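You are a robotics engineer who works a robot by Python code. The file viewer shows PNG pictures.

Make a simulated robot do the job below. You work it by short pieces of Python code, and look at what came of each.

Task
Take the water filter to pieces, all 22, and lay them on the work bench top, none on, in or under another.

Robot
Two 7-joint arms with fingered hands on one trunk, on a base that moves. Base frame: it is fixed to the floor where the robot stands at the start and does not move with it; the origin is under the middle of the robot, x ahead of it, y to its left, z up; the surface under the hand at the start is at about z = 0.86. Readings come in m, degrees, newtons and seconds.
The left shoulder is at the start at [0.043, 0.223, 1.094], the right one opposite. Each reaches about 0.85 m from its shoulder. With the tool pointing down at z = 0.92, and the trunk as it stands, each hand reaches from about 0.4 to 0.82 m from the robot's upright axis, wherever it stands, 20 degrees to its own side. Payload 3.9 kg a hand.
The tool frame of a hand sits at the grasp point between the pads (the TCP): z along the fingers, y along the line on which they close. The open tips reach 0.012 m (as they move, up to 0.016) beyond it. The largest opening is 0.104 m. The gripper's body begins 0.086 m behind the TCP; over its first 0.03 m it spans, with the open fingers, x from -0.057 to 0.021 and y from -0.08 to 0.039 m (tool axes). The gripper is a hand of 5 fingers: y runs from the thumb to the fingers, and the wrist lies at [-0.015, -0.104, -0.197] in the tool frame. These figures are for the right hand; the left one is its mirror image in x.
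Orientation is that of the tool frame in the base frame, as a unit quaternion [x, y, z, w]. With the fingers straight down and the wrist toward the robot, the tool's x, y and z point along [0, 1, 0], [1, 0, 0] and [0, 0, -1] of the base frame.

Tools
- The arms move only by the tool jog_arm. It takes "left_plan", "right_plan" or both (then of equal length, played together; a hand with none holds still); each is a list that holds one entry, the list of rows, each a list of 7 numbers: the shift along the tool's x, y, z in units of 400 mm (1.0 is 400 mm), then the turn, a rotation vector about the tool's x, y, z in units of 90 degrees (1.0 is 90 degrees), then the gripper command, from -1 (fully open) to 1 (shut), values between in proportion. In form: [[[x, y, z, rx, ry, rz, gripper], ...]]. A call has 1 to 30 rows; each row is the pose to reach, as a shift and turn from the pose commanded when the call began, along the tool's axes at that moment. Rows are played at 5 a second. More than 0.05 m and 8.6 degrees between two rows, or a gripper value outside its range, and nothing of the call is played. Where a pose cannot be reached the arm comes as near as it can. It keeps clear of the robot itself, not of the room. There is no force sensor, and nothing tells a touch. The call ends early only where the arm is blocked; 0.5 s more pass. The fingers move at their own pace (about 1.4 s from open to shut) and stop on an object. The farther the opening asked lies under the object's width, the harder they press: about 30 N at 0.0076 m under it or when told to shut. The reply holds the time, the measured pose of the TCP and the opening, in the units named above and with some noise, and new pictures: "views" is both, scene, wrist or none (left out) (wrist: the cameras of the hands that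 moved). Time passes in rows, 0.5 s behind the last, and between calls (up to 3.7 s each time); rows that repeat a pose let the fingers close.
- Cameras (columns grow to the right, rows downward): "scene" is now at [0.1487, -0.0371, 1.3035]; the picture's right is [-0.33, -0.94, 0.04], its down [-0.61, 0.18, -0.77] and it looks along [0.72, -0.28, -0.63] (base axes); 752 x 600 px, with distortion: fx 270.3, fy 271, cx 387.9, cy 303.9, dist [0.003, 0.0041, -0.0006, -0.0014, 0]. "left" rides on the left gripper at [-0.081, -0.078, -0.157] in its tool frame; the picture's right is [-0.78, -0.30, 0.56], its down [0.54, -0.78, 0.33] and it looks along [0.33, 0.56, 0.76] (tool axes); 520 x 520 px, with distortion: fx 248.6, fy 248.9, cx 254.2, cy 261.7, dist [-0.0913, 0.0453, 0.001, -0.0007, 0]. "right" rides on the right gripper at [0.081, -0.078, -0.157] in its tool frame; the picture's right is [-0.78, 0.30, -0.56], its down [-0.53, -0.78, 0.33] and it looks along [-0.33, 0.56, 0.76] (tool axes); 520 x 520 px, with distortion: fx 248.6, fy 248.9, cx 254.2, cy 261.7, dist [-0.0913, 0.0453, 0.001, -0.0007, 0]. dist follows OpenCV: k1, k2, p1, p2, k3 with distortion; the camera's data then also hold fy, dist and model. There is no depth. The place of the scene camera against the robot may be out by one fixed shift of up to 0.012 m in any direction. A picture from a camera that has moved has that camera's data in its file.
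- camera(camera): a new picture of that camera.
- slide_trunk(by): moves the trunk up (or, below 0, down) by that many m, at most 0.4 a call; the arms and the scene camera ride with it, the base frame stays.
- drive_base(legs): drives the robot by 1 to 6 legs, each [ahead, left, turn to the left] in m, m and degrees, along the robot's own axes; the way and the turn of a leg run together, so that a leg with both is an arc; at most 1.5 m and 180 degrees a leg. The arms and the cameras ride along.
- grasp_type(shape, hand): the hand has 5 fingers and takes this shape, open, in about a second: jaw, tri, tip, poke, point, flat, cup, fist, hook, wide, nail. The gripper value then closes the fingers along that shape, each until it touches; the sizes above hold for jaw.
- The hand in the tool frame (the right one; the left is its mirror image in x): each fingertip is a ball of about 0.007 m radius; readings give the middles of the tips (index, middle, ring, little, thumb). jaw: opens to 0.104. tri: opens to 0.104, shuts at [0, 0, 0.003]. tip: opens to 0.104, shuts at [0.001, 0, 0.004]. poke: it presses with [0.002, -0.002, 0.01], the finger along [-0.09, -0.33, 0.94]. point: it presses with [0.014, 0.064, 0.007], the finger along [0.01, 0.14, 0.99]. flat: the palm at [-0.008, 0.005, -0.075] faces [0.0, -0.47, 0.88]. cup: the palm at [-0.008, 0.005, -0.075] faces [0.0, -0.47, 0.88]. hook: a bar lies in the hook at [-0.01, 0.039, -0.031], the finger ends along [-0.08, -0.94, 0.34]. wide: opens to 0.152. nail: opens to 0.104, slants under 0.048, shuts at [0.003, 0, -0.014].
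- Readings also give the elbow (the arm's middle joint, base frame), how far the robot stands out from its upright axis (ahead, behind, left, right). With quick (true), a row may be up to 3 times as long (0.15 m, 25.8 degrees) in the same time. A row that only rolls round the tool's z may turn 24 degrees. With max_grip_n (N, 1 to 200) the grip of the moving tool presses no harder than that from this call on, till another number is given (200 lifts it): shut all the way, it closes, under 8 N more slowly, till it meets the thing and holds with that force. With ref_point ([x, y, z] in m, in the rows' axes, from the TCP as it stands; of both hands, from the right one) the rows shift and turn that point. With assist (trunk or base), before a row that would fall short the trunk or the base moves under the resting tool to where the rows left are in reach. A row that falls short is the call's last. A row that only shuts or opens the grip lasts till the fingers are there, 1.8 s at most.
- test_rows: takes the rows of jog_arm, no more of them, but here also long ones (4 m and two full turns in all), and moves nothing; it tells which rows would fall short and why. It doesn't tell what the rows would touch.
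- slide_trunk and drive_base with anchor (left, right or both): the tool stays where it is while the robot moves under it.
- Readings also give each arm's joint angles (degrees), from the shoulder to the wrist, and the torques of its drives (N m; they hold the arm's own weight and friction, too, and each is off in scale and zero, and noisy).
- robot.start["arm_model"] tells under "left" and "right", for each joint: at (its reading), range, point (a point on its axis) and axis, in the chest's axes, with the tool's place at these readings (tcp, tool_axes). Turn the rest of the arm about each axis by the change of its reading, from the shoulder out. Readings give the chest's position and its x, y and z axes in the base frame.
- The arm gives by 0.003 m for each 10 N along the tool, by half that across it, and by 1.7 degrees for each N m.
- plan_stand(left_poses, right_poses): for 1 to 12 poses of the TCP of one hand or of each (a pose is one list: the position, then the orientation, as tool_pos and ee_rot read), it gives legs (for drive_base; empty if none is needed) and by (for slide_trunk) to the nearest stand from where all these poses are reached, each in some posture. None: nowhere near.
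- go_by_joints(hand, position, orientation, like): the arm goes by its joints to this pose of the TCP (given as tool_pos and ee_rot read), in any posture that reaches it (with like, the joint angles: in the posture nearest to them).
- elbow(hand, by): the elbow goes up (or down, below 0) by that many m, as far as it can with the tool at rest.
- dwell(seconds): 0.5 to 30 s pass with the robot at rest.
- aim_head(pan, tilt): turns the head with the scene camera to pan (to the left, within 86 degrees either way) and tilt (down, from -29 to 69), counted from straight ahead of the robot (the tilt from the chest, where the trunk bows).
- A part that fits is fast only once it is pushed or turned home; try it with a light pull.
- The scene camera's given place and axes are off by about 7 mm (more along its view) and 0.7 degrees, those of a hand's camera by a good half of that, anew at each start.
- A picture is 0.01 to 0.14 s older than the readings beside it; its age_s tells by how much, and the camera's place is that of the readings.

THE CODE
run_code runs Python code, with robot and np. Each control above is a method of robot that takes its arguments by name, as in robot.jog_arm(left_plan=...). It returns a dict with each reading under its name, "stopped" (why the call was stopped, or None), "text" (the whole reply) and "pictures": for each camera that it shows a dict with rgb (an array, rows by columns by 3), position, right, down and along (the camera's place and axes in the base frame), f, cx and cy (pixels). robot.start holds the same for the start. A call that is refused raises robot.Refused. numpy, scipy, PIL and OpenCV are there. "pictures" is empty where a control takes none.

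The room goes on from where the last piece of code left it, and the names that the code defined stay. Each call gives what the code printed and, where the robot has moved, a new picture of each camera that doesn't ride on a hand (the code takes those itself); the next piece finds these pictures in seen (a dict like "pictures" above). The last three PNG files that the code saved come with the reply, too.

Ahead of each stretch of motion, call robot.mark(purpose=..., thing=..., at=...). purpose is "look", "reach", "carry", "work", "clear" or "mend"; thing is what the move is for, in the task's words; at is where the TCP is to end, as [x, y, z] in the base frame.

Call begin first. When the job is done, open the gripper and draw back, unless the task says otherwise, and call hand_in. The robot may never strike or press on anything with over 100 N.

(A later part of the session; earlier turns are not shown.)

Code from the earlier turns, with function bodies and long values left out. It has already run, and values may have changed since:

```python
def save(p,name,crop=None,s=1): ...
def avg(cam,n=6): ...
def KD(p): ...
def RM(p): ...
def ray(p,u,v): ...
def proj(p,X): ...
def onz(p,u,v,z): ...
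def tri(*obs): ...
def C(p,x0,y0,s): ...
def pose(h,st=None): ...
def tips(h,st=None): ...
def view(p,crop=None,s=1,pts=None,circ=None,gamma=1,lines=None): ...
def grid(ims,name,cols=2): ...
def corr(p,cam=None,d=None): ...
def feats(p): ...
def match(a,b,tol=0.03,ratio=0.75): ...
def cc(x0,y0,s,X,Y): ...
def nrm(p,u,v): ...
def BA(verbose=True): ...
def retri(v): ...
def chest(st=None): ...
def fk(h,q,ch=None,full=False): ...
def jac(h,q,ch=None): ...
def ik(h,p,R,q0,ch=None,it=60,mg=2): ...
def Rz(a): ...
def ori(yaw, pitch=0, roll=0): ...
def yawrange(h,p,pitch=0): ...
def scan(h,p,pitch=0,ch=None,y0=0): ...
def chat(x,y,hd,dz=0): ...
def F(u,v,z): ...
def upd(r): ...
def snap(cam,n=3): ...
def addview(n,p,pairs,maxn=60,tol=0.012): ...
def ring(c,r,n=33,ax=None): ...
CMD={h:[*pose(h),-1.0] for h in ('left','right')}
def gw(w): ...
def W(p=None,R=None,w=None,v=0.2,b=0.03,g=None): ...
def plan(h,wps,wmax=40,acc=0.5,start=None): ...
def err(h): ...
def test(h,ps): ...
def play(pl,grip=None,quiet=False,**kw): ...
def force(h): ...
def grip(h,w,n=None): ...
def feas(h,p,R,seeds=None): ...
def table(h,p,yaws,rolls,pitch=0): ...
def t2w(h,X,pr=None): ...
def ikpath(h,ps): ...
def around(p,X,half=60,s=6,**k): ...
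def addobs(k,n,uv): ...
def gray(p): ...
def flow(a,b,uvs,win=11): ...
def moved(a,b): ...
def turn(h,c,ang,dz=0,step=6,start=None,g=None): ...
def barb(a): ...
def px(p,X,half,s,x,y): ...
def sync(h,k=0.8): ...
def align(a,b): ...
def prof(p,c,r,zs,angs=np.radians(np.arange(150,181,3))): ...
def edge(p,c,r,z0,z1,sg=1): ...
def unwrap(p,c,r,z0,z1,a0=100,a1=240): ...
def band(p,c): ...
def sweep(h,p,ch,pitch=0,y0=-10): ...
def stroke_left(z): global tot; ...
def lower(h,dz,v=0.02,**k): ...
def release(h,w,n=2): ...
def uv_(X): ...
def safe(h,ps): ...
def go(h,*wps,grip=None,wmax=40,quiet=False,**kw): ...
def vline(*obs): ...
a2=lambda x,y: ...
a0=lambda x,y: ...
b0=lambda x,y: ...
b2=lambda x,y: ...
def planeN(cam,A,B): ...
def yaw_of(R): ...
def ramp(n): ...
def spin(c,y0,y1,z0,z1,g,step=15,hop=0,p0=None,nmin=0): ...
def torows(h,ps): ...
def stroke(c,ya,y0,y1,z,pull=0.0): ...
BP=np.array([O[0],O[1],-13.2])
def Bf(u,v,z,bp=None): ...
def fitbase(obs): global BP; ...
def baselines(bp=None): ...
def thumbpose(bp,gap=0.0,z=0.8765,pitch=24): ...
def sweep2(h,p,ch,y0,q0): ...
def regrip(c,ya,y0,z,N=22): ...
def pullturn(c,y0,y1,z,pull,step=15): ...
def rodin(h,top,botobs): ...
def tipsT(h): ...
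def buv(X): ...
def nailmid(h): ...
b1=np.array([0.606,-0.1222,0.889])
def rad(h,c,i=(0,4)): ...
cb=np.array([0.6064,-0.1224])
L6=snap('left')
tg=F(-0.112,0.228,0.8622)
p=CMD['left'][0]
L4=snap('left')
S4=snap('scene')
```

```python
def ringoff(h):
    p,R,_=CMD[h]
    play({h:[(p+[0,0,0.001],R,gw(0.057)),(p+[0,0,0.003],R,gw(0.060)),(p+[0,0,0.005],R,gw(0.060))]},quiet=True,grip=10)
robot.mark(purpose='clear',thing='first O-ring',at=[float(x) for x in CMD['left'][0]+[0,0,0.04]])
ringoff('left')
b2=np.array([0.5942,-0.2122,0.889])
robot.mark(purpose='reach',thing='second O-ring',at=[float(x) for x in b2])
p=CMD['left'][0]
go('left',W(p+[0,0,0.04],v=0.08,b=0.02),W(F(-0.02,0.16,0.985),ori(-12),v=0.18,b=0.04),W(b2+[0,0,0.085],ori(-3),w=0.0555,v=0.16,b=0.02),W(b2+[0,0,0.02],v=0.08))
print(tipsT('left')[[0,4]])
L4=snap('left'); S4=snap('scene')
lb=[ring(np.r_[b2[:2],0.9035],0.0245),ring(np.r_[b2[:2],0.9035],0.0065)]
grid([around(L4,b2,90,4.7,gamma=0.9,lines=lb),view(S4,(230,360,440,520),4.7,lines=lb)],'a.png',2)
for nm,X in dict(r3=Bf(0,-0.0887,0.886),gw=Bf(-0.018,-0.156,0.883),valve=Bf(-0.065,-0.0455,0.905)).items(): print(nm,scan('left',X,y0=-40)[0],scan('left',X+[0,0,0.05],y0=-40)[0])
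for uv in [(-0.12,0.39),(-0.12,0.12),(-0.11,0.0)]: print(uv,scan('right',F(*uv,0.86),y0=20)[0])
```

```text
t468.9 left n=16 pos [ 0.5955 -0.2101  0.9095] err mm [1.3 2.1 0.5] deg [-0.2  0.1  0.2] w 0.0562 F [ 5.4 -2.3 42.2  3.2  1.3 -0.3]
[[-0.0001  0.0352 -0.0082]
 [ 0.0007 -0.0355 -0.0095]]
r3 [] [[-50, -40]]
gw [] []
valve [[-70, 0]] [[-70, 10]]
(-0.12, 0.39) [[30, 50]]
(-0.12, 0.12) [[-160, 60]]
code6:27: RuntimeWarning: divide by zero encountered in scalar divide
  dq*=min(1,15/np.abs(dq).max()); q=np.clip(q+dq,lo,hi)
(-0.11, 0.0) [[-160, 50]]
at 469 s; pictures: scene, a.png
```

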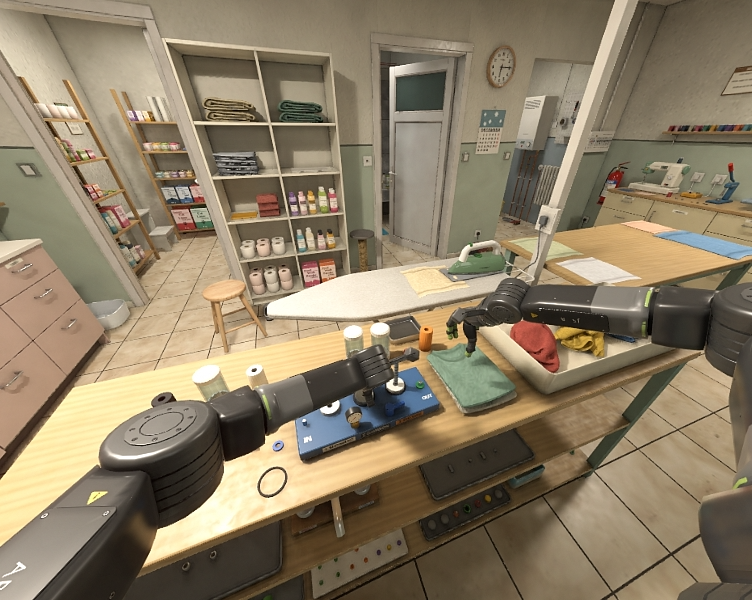

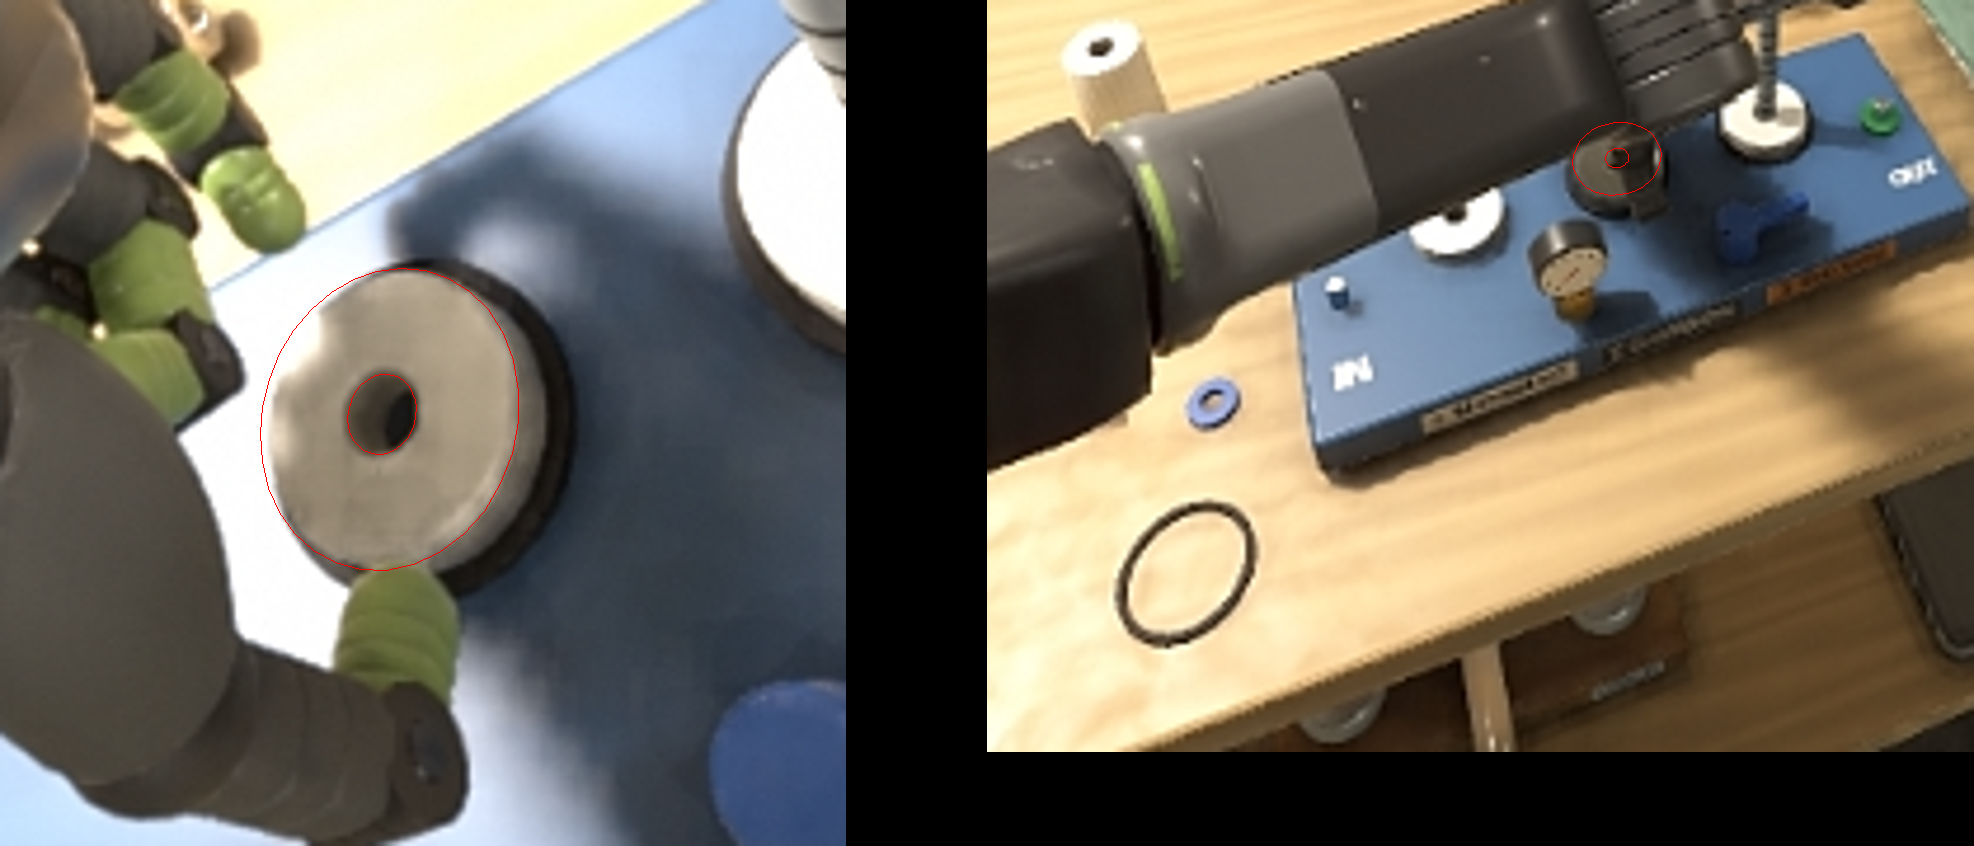

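```python
cb=onz(*px(L4,b2,90,4.7,383,411),0.9035); print(cb)
def ringpick(h,cb):
    p,R,_=CMD[h]; t=tips(h); mid=(t[0]+t[4])/2
    tg=p+np.r_[(cb-mid)[:2],0]; tg[2]=0.8855
    go(h,W(np.r_[tg[:2],p[2]-0.006],v=0.04,b=0.003),W(tg+[0,0,0.008],v=0.04,b=0.003),W(tg,v=0.015)); print(rad(h,cb))
    p,R,_=CMD[h]
    play({h:[(p-[0,0,0.001],R,1.0)]*4},grip=5); print(rad(h,cb))
ringpick('left',cb)
L6=snap('left')
robot.mark(purpose='work',thing='second O-ring',at=[float(x) for x in CMD['left'][0]+[0,0,0.027]])
lower('left',-0.027,v=0.014); print(rad('left',cb))
L4=snap('left')
grid([around(L6,b2,70,6,gamma=0.7),around(L4,b2,70,6,gamma=0.7)],'a.png',2)
```

```text
[ 0.5945 -0.2127  0.9035]
t470.3 left n=5 pos [ 0.594  -0.2158  0.889 ] err mm [ 0.7 -0.7  3.5] deg [-0.3 -0.2  0.1] w 0.0555 F [ 2.6  2.4 36.2  1.7  1.4 -0.7]
(array([0.8973, 0.8991]), array([0.035 , 0.0361]))
t471.6 left n=4 pos [ 0.5948 -0.2156  0.8861] err mm [ 1.5 -0.5  1.6] deg [-0.3  0.   0.2] w 0.0507 F [ 4.1 -0.7 37.8  2.9  1.4 -0.3]
(array([0.8978, 0.8969]), array([0.0334, 0.0324]))
t474.2 left n=10 pos [ 0.5952 -0.2159  0.9117] err mm [ 1.9 -0.8  0.2] deg [-0.2 -0.1  0.2] w 0.0518 F [ 6.3 -2.8 43.8  3.3  2.  -0.4]
(array([0.9249, 0.9235]), array([0.033 , 0.0323]))
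at 474 s; pictures: scene, a.png
```

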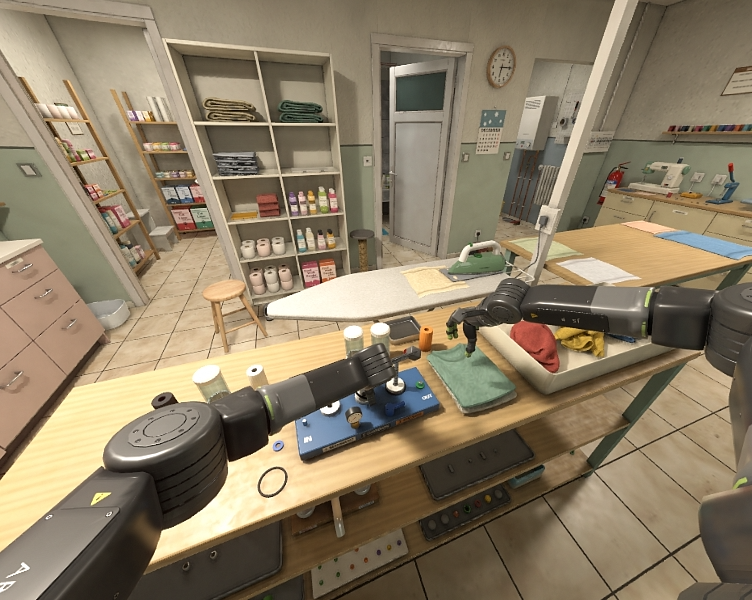

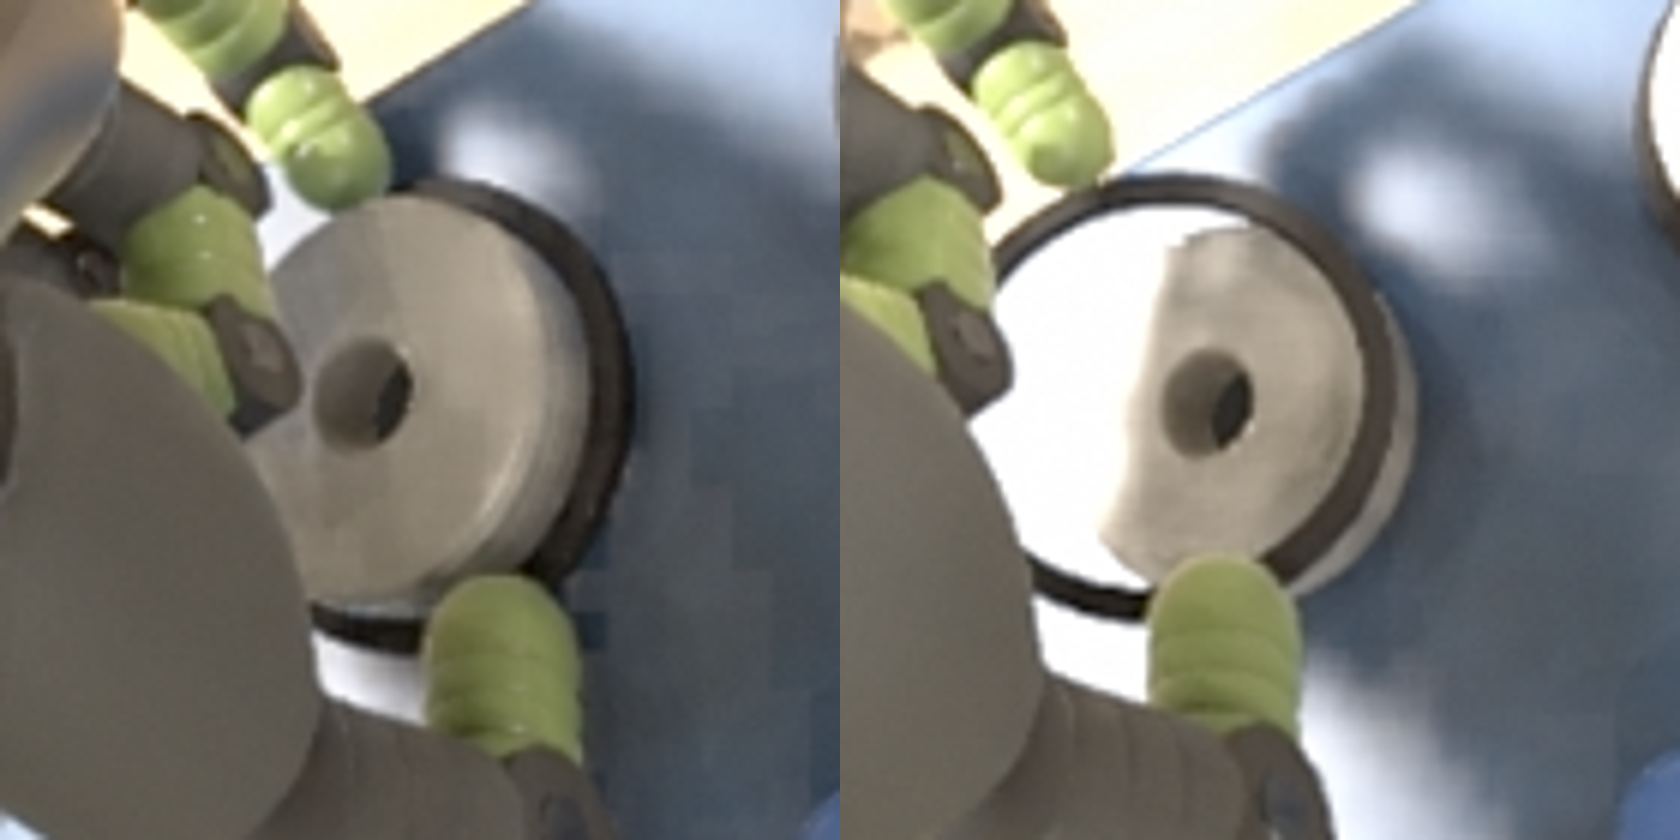

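```python
tg=F(-0.112,0.308,0.861)
robot.mark(purpose='carry',thing='second O-ring',at=[float(x) for x in tg])
p=CMD['left'][0]
go('left',W(np.r_[p[:2]+[0.004,0],0.975],v=0.07,b=0.02),W(F(0.0,0.13,0.975),ori(-8),v=0.12,b=0.04),W(tg+[0.005,-0.01,0.05],ori(-13),v=0.12,b=0.025),W(tg+[0,0,0.012],v=0.06,b=0.004),W(tg,v=0.02))
print(tips('left')[[0,4]])
L4=snap('left'); S4=snap('scene')
grid([around(L4,tg+[0,0,0.006],70,6,gamma=1.3),view(S4,(160,380,380,540),4.5)],'a.png',2)
```

```text
t479.6 left n=25 pos [0.5358 0.1175 0.8605] err mm [-1.  -0.4 -0.5] deg [-0.2 -0.3  0.5] w 0.0504 F [11.1  4.3 40.   3.   6.1 -2.3]
[[0.5671 0.1113 0.8736]
 [0.5042 0.1232 0.8728]]
at 480 s; pictures: scene, a.png
```

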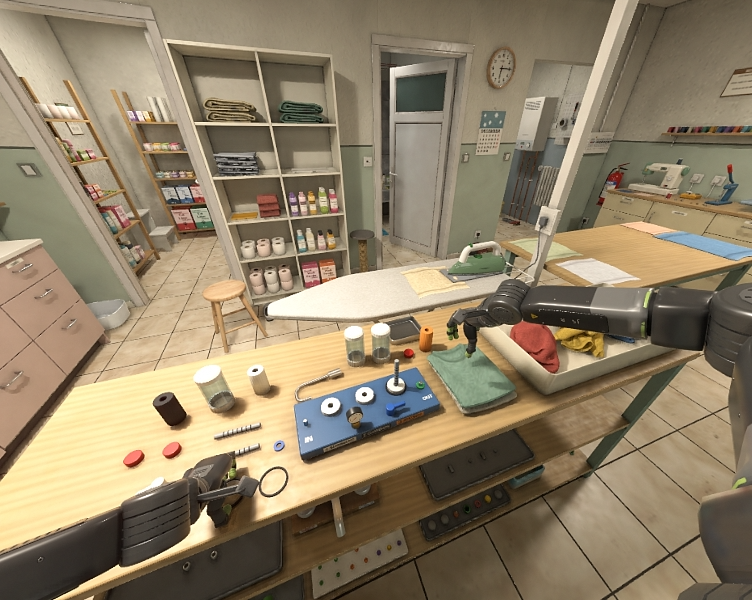

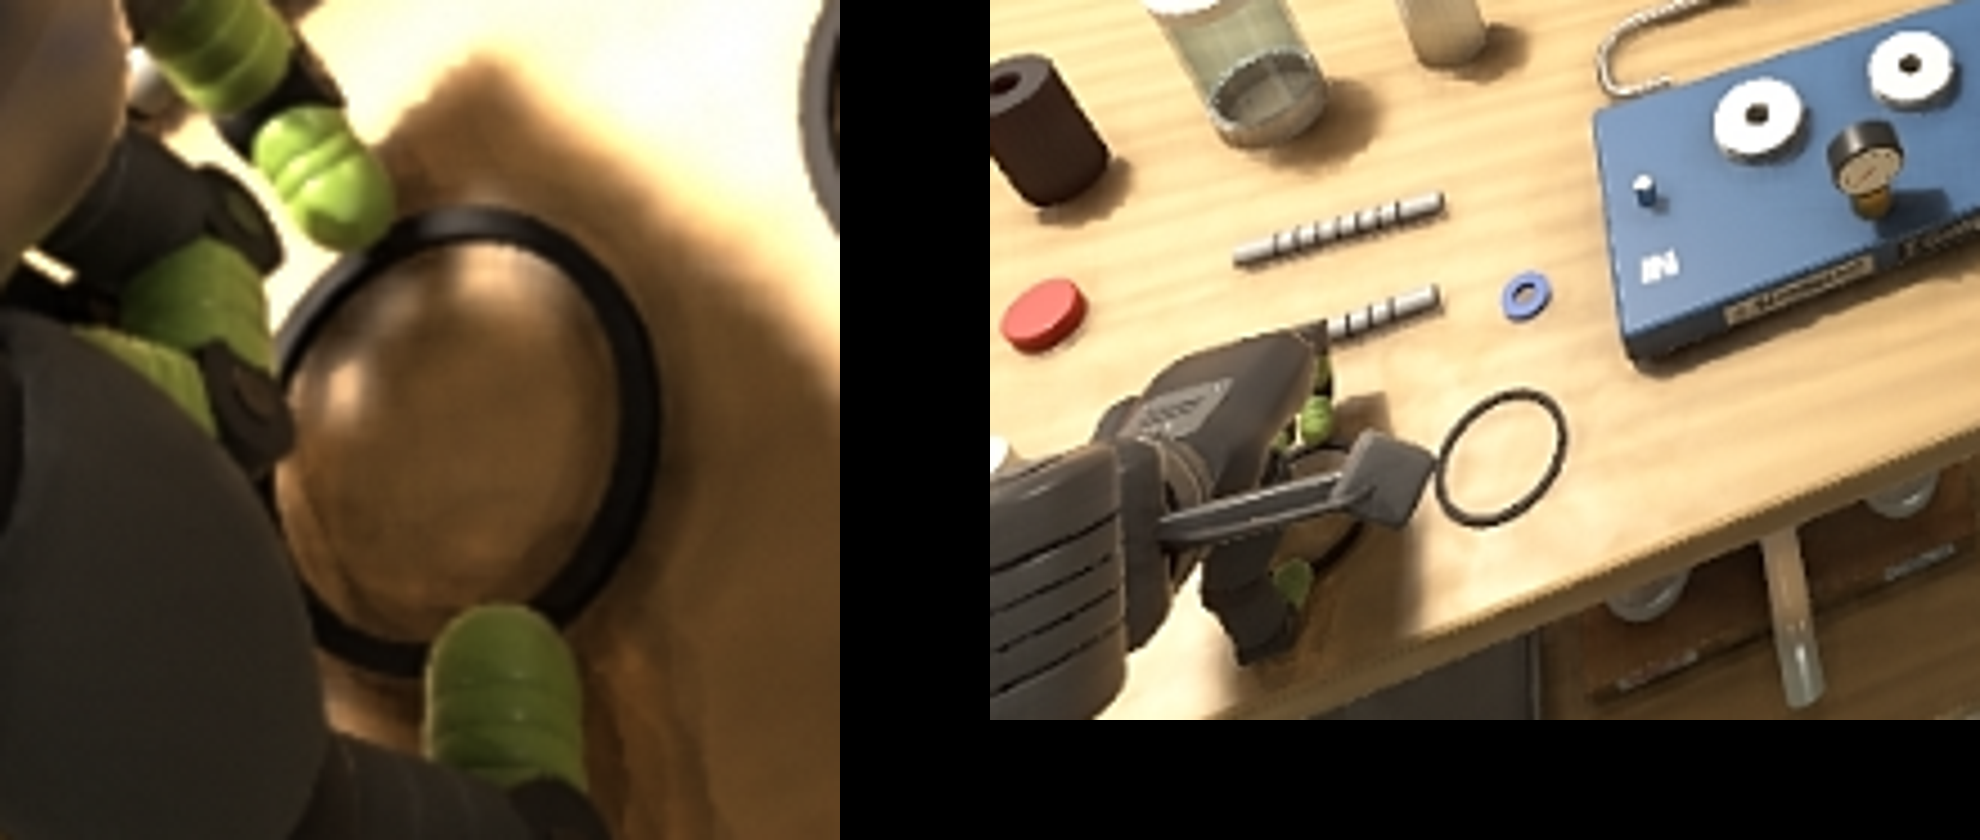

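```python
robot.mark(purpose='clear',thing='second O-ring',at=[float(x) for x in F(-0.04,0.36,1.0)])
p,R,_=CMD['left']
play({'left':[(p+[0,0,0.001],R,gw(0.055)),(p+[0,0,0.004],R,gw(0.059)),(p+[0,0,0.007],R,gw(0.060))]},quiet=True,grip=10)
gz=Bf(-0.067,0.044,0.93)
robot.mark(purpose='reach',thing='pressure gauge',at=[float(x) for x in gz])
p=CMD['left'][0]
pl_=plan('left',[W(p+[0,0,0.04],v=0.08,b=0.02),W(F(-0.03,0.37,1.0),ori(-15,0,-25),w=0.034,v=0.16)])
p=CMD['right'][0]
pr=plan('right',[W(F(-0.03,-0.15,1.04),ori(-45),v=0.16,b=0.05),W(gz+[0,0,0.085],ori(-98),w=0.052,v=0.16,b=0.02),W(gz+[0,0,0.045],v=0.08)])
safe('left',pl_); safe('right',pr)
play({'left':pl_,'right':pr})
R4=snap('right'); S4=snap('scene'); L4=snap('left')
ax=Rz(BP[2])@np.array([1.,0,0])
lg=[ring(gz+ax*0.0075,0.018,ax=ax),ring(gz-ax*0.0075,0.018,ax=ax)]
grid([around(R4,gz-[0,0,0.01],60,7,lines=lg),around(S4,gz-[0,0,0.01],35,12,lines=lg),around(L4,gz-[0,0,0.01],35,12,gamma=1.3,lines=lg),view(S4,(160,340,460,560),2.8)],'a.png',2)
```

```text
t484.8 left n=14 pos [0.63   0.161  0.9978] err mm [-0.8  1.4 -2.2] deg [-0.4 -0.2  0.5] w 0.0335 F [ 3.3 -1.3 36.7  5.9  3.2 -0.3]
t484.8 right n=14 pos [ 0.535  -0.159   0.9756] err mm [ 0.7 -0.1  0.6] deg [ 0.2 -0.4 -0.1] w 0.052 F [-11.4  -8.1  45.7   3.5  -2.9   2.2]
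at 485 s; pictures: scene, a.png
```

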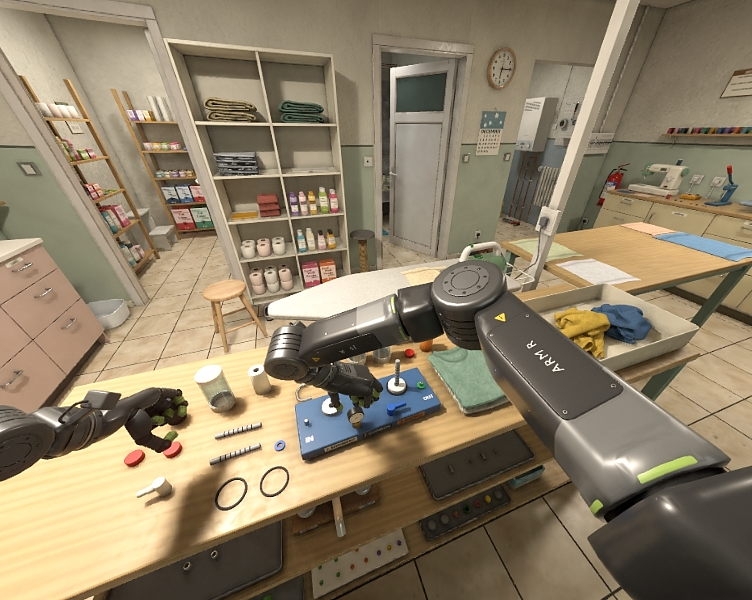

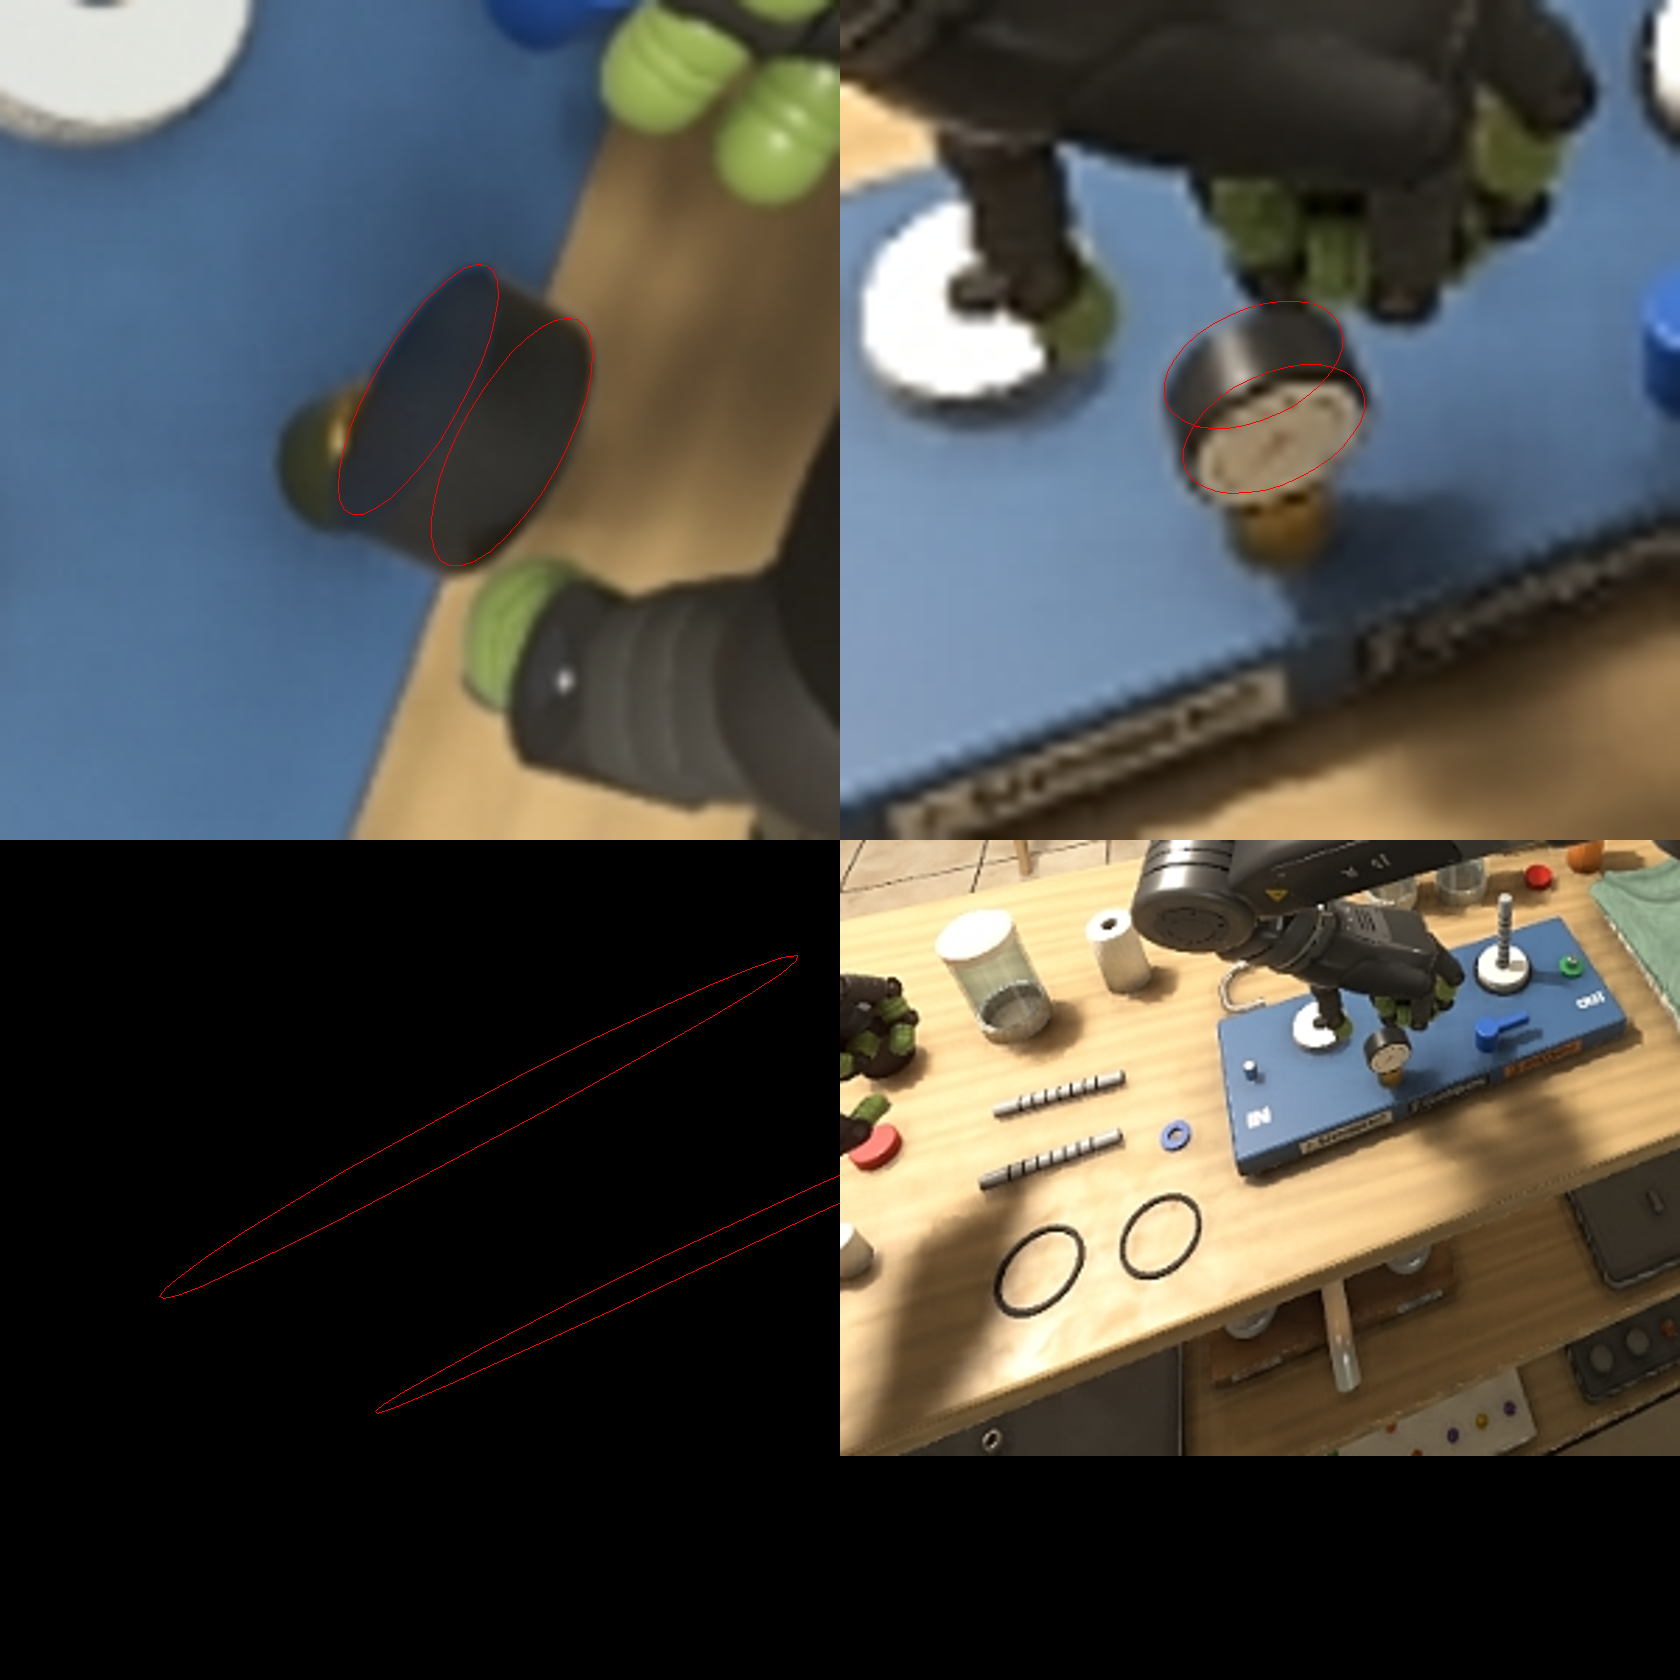

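```python
R0=CMD['right'][1]; tg=gz+R0@np.array([0.001,0,0])+[-0.0007,0,0]; tg[2]=0.9305
go('right',W(tg,v=0.06))
grip('right',0.0,20); print(tipsT('right')[[0,1,4]])
R5=snap('right'); S5=snap('scene')
robot.mark(purpose='work',thing='pressure gauge',at=[float(x) for x in tg+[0,0,0.02]])
lower('right',-0.005,v=0.008); print(tipsT('right')[[0,1,4]])
R4=snap('right'); S4=snap('scene')
grid([around(R5,gz-[0,0,0.01],60,7),around(R4,gz-[0,0,0.01],60,7),around(S5,gz-[0,0,0.02],35,12),around(S4,gz-[0,0,0.02],35,12)],'a.png',2)
```

```text
t486.2 right n=5 pos [ 0.5357 -0.16    0.9308] err mm [ 1.1 -1.   0.3] deg [-0.  -0.2 -0.1] w 0.052 F [-13.9  -8.8  48.5   4.   -3.4   2.5]
t487.6 right n=1 pos [ 0.5357 -0.1581  0.9295] err mm [ 1.1  0.9 -1. ] deg [ 0.1 -0.2 -0.1] w 0.0329 F [-11.9  -8.4  48.4   3.4  -2.8   2.2]
[[ 0.0084  0.0168  0.0027]
 [-0.0086  0.0231  0.0044]
 [-0.0002 -0.024   0.0017]]
t488.6 right n=4 pos [ 0.5354 -0.1585  0.9314] err mm [ 0.8  0.5 -4.1] deg [ 0.3 -0.1  0.1] w 0.0276 F [-17.6 -12.2  59.5   4.5  -3.5   2.4]
[[ 0.009   0.0158  0.0028]
 [-0.0086  0.0231  0.0044]
 [-0.0007 -0.0238  0.0035]]
at 489 s; pictures: scene, a.png
```

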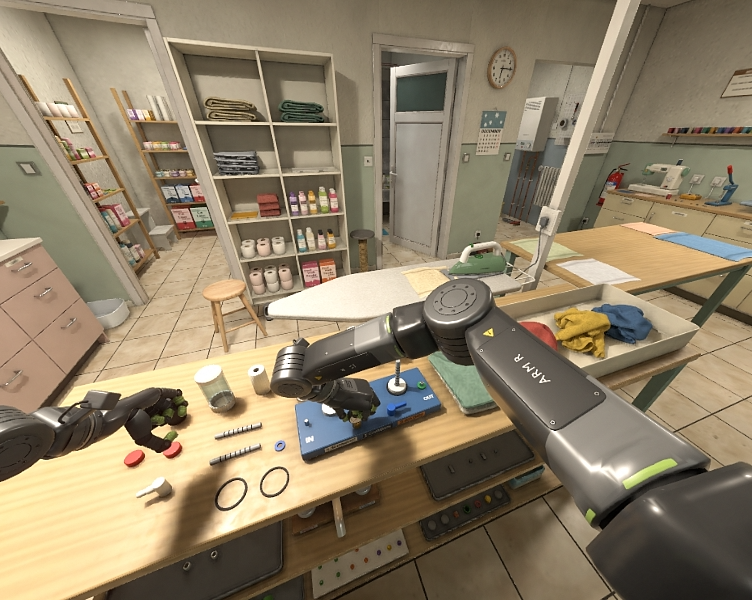

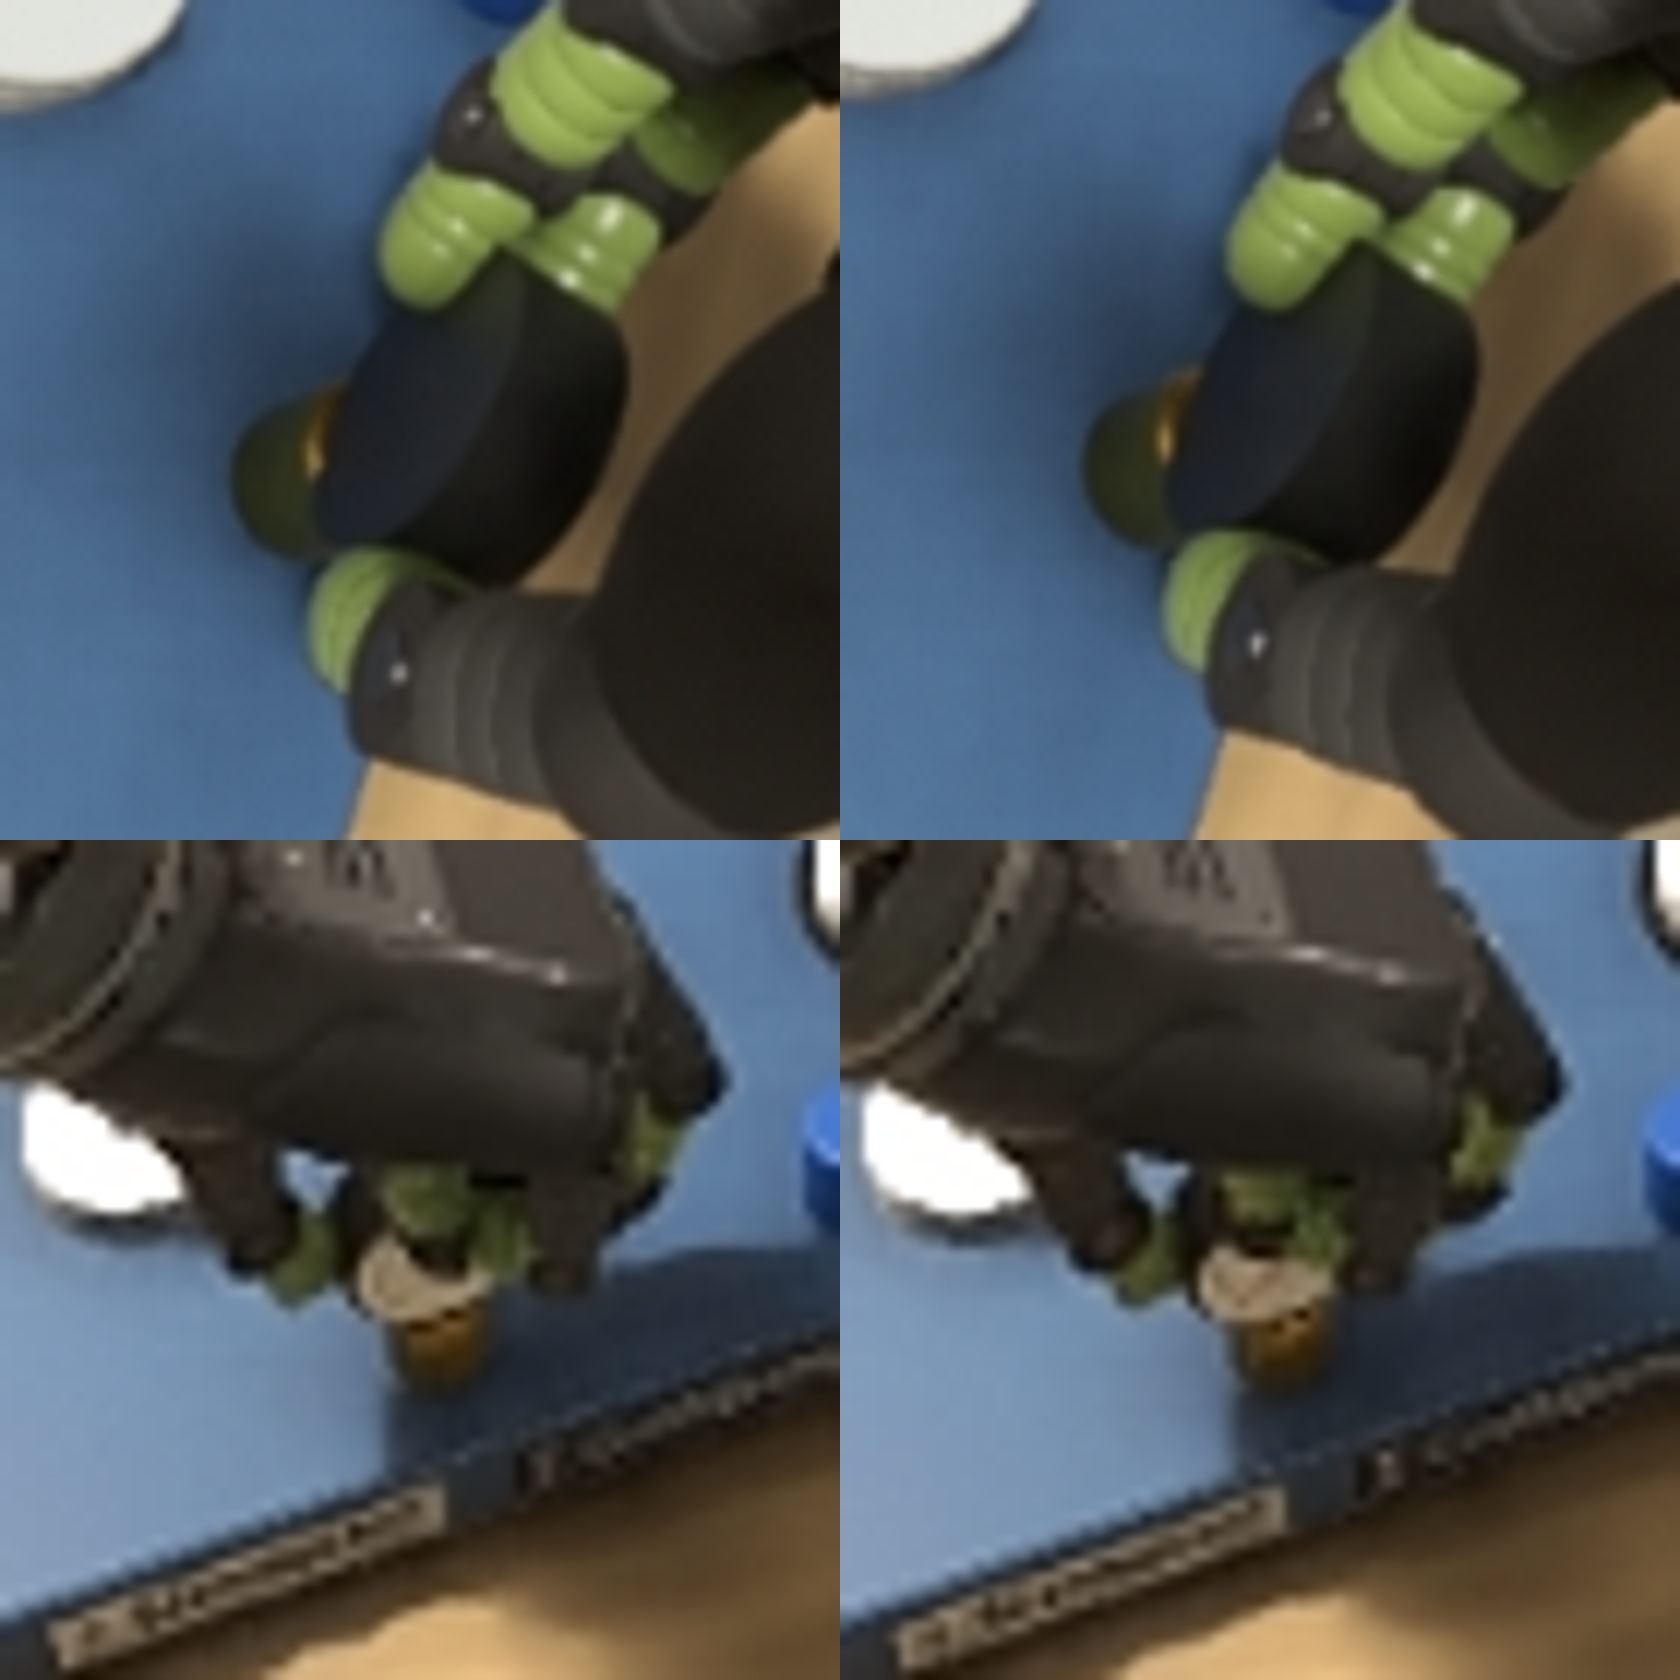

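```python
lower('right',-0.0025,v=0.006); print(tipsT('right')[[0,1,4]])
R6=snap('right'); S6=snap('scene')
grid([around(R5,gz-[0,0,0.01],60,7),around(R6,gz-[0,0,0.01],60,7),around(S5,gz-[0,0,0.02],60,7),around(S6,gz-[0,0,0.02],60,7)],'a.png',2)
```

```text
t489.6 right n=3 pos [ 0.5347 -0.1586  0.9378] err mm [ 0.1  0.4 -0.2] deg [ 0.1 -0.1 -0.1] w 0.0281 F [-13.9  -9.9  50.2   3.9  -3.4   2.5]
[[ 0.0095  0.0169  0.0043]
 [-0.0086  0.0231  0.0044]
 [ 0.0017 -0.022   0.0018]]
at 490 s; pictures: scene, a.png
```

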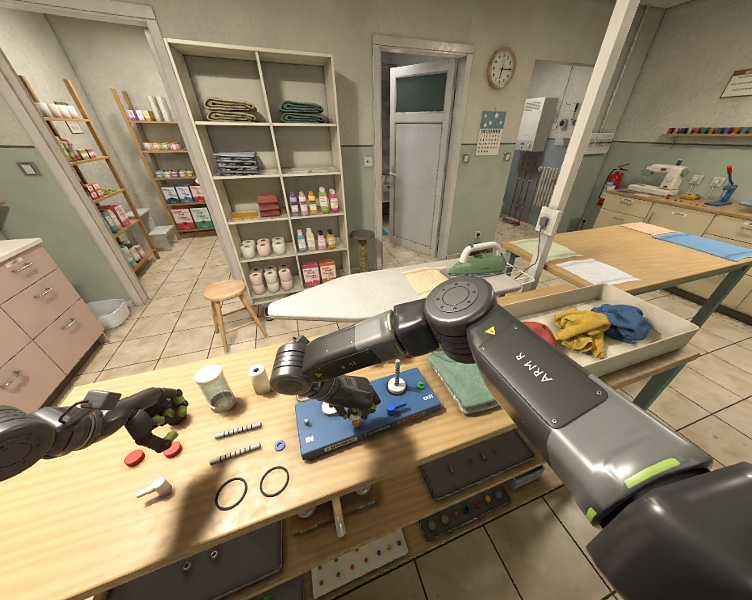

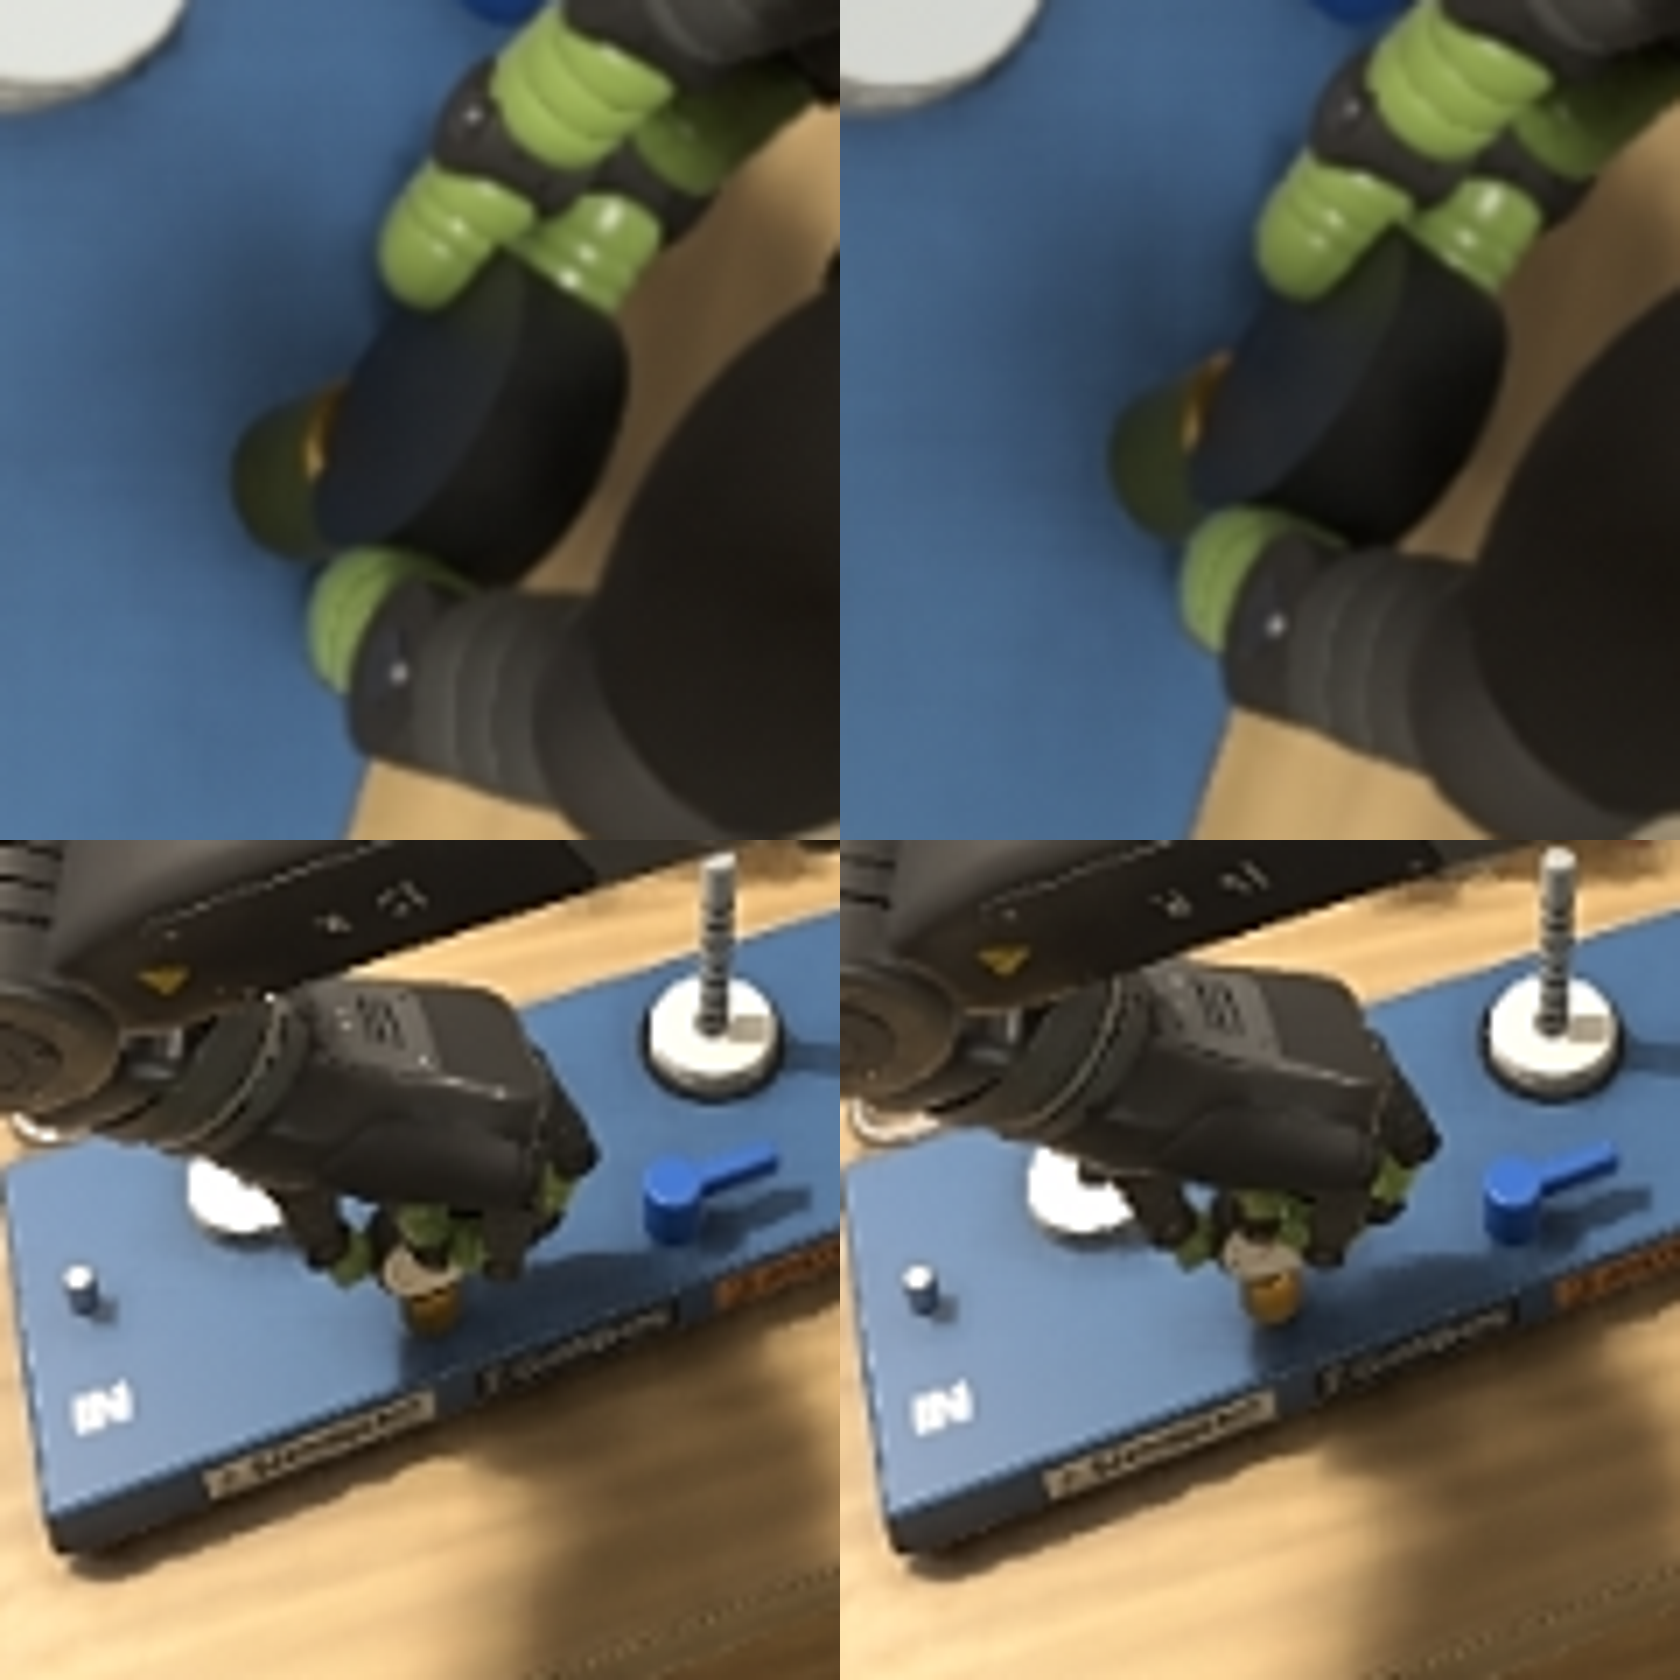

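```python
lower('right',-0.02,v=0.03,grip=12); print(tipsT('right')[[0,1,4]])
R6=snap('right'); S6=snap('scene')
grid([around(R6,gz-[0,0,0.0],70,6),around(S6,gz-[0,0,0.01],35,12)],'a.png',2)
```

```text
t491.1 right n=4 pos [ 0.5342 -0.1599  0.9583] err mm [-0.4 -0.9  0.3] deg [ 0.1 -0.2 -0. ] w 0.0315 F [-9.8 -5.9 46.3  3.1 -2.5  1.9]
[[ 0.0076  0.0169  0.003 ]
 [-0.0086  0.0231  0.0044]
 [-0.0003 -0.0228  0.0021]]
at 491 s; pictures: scene, a.png
```

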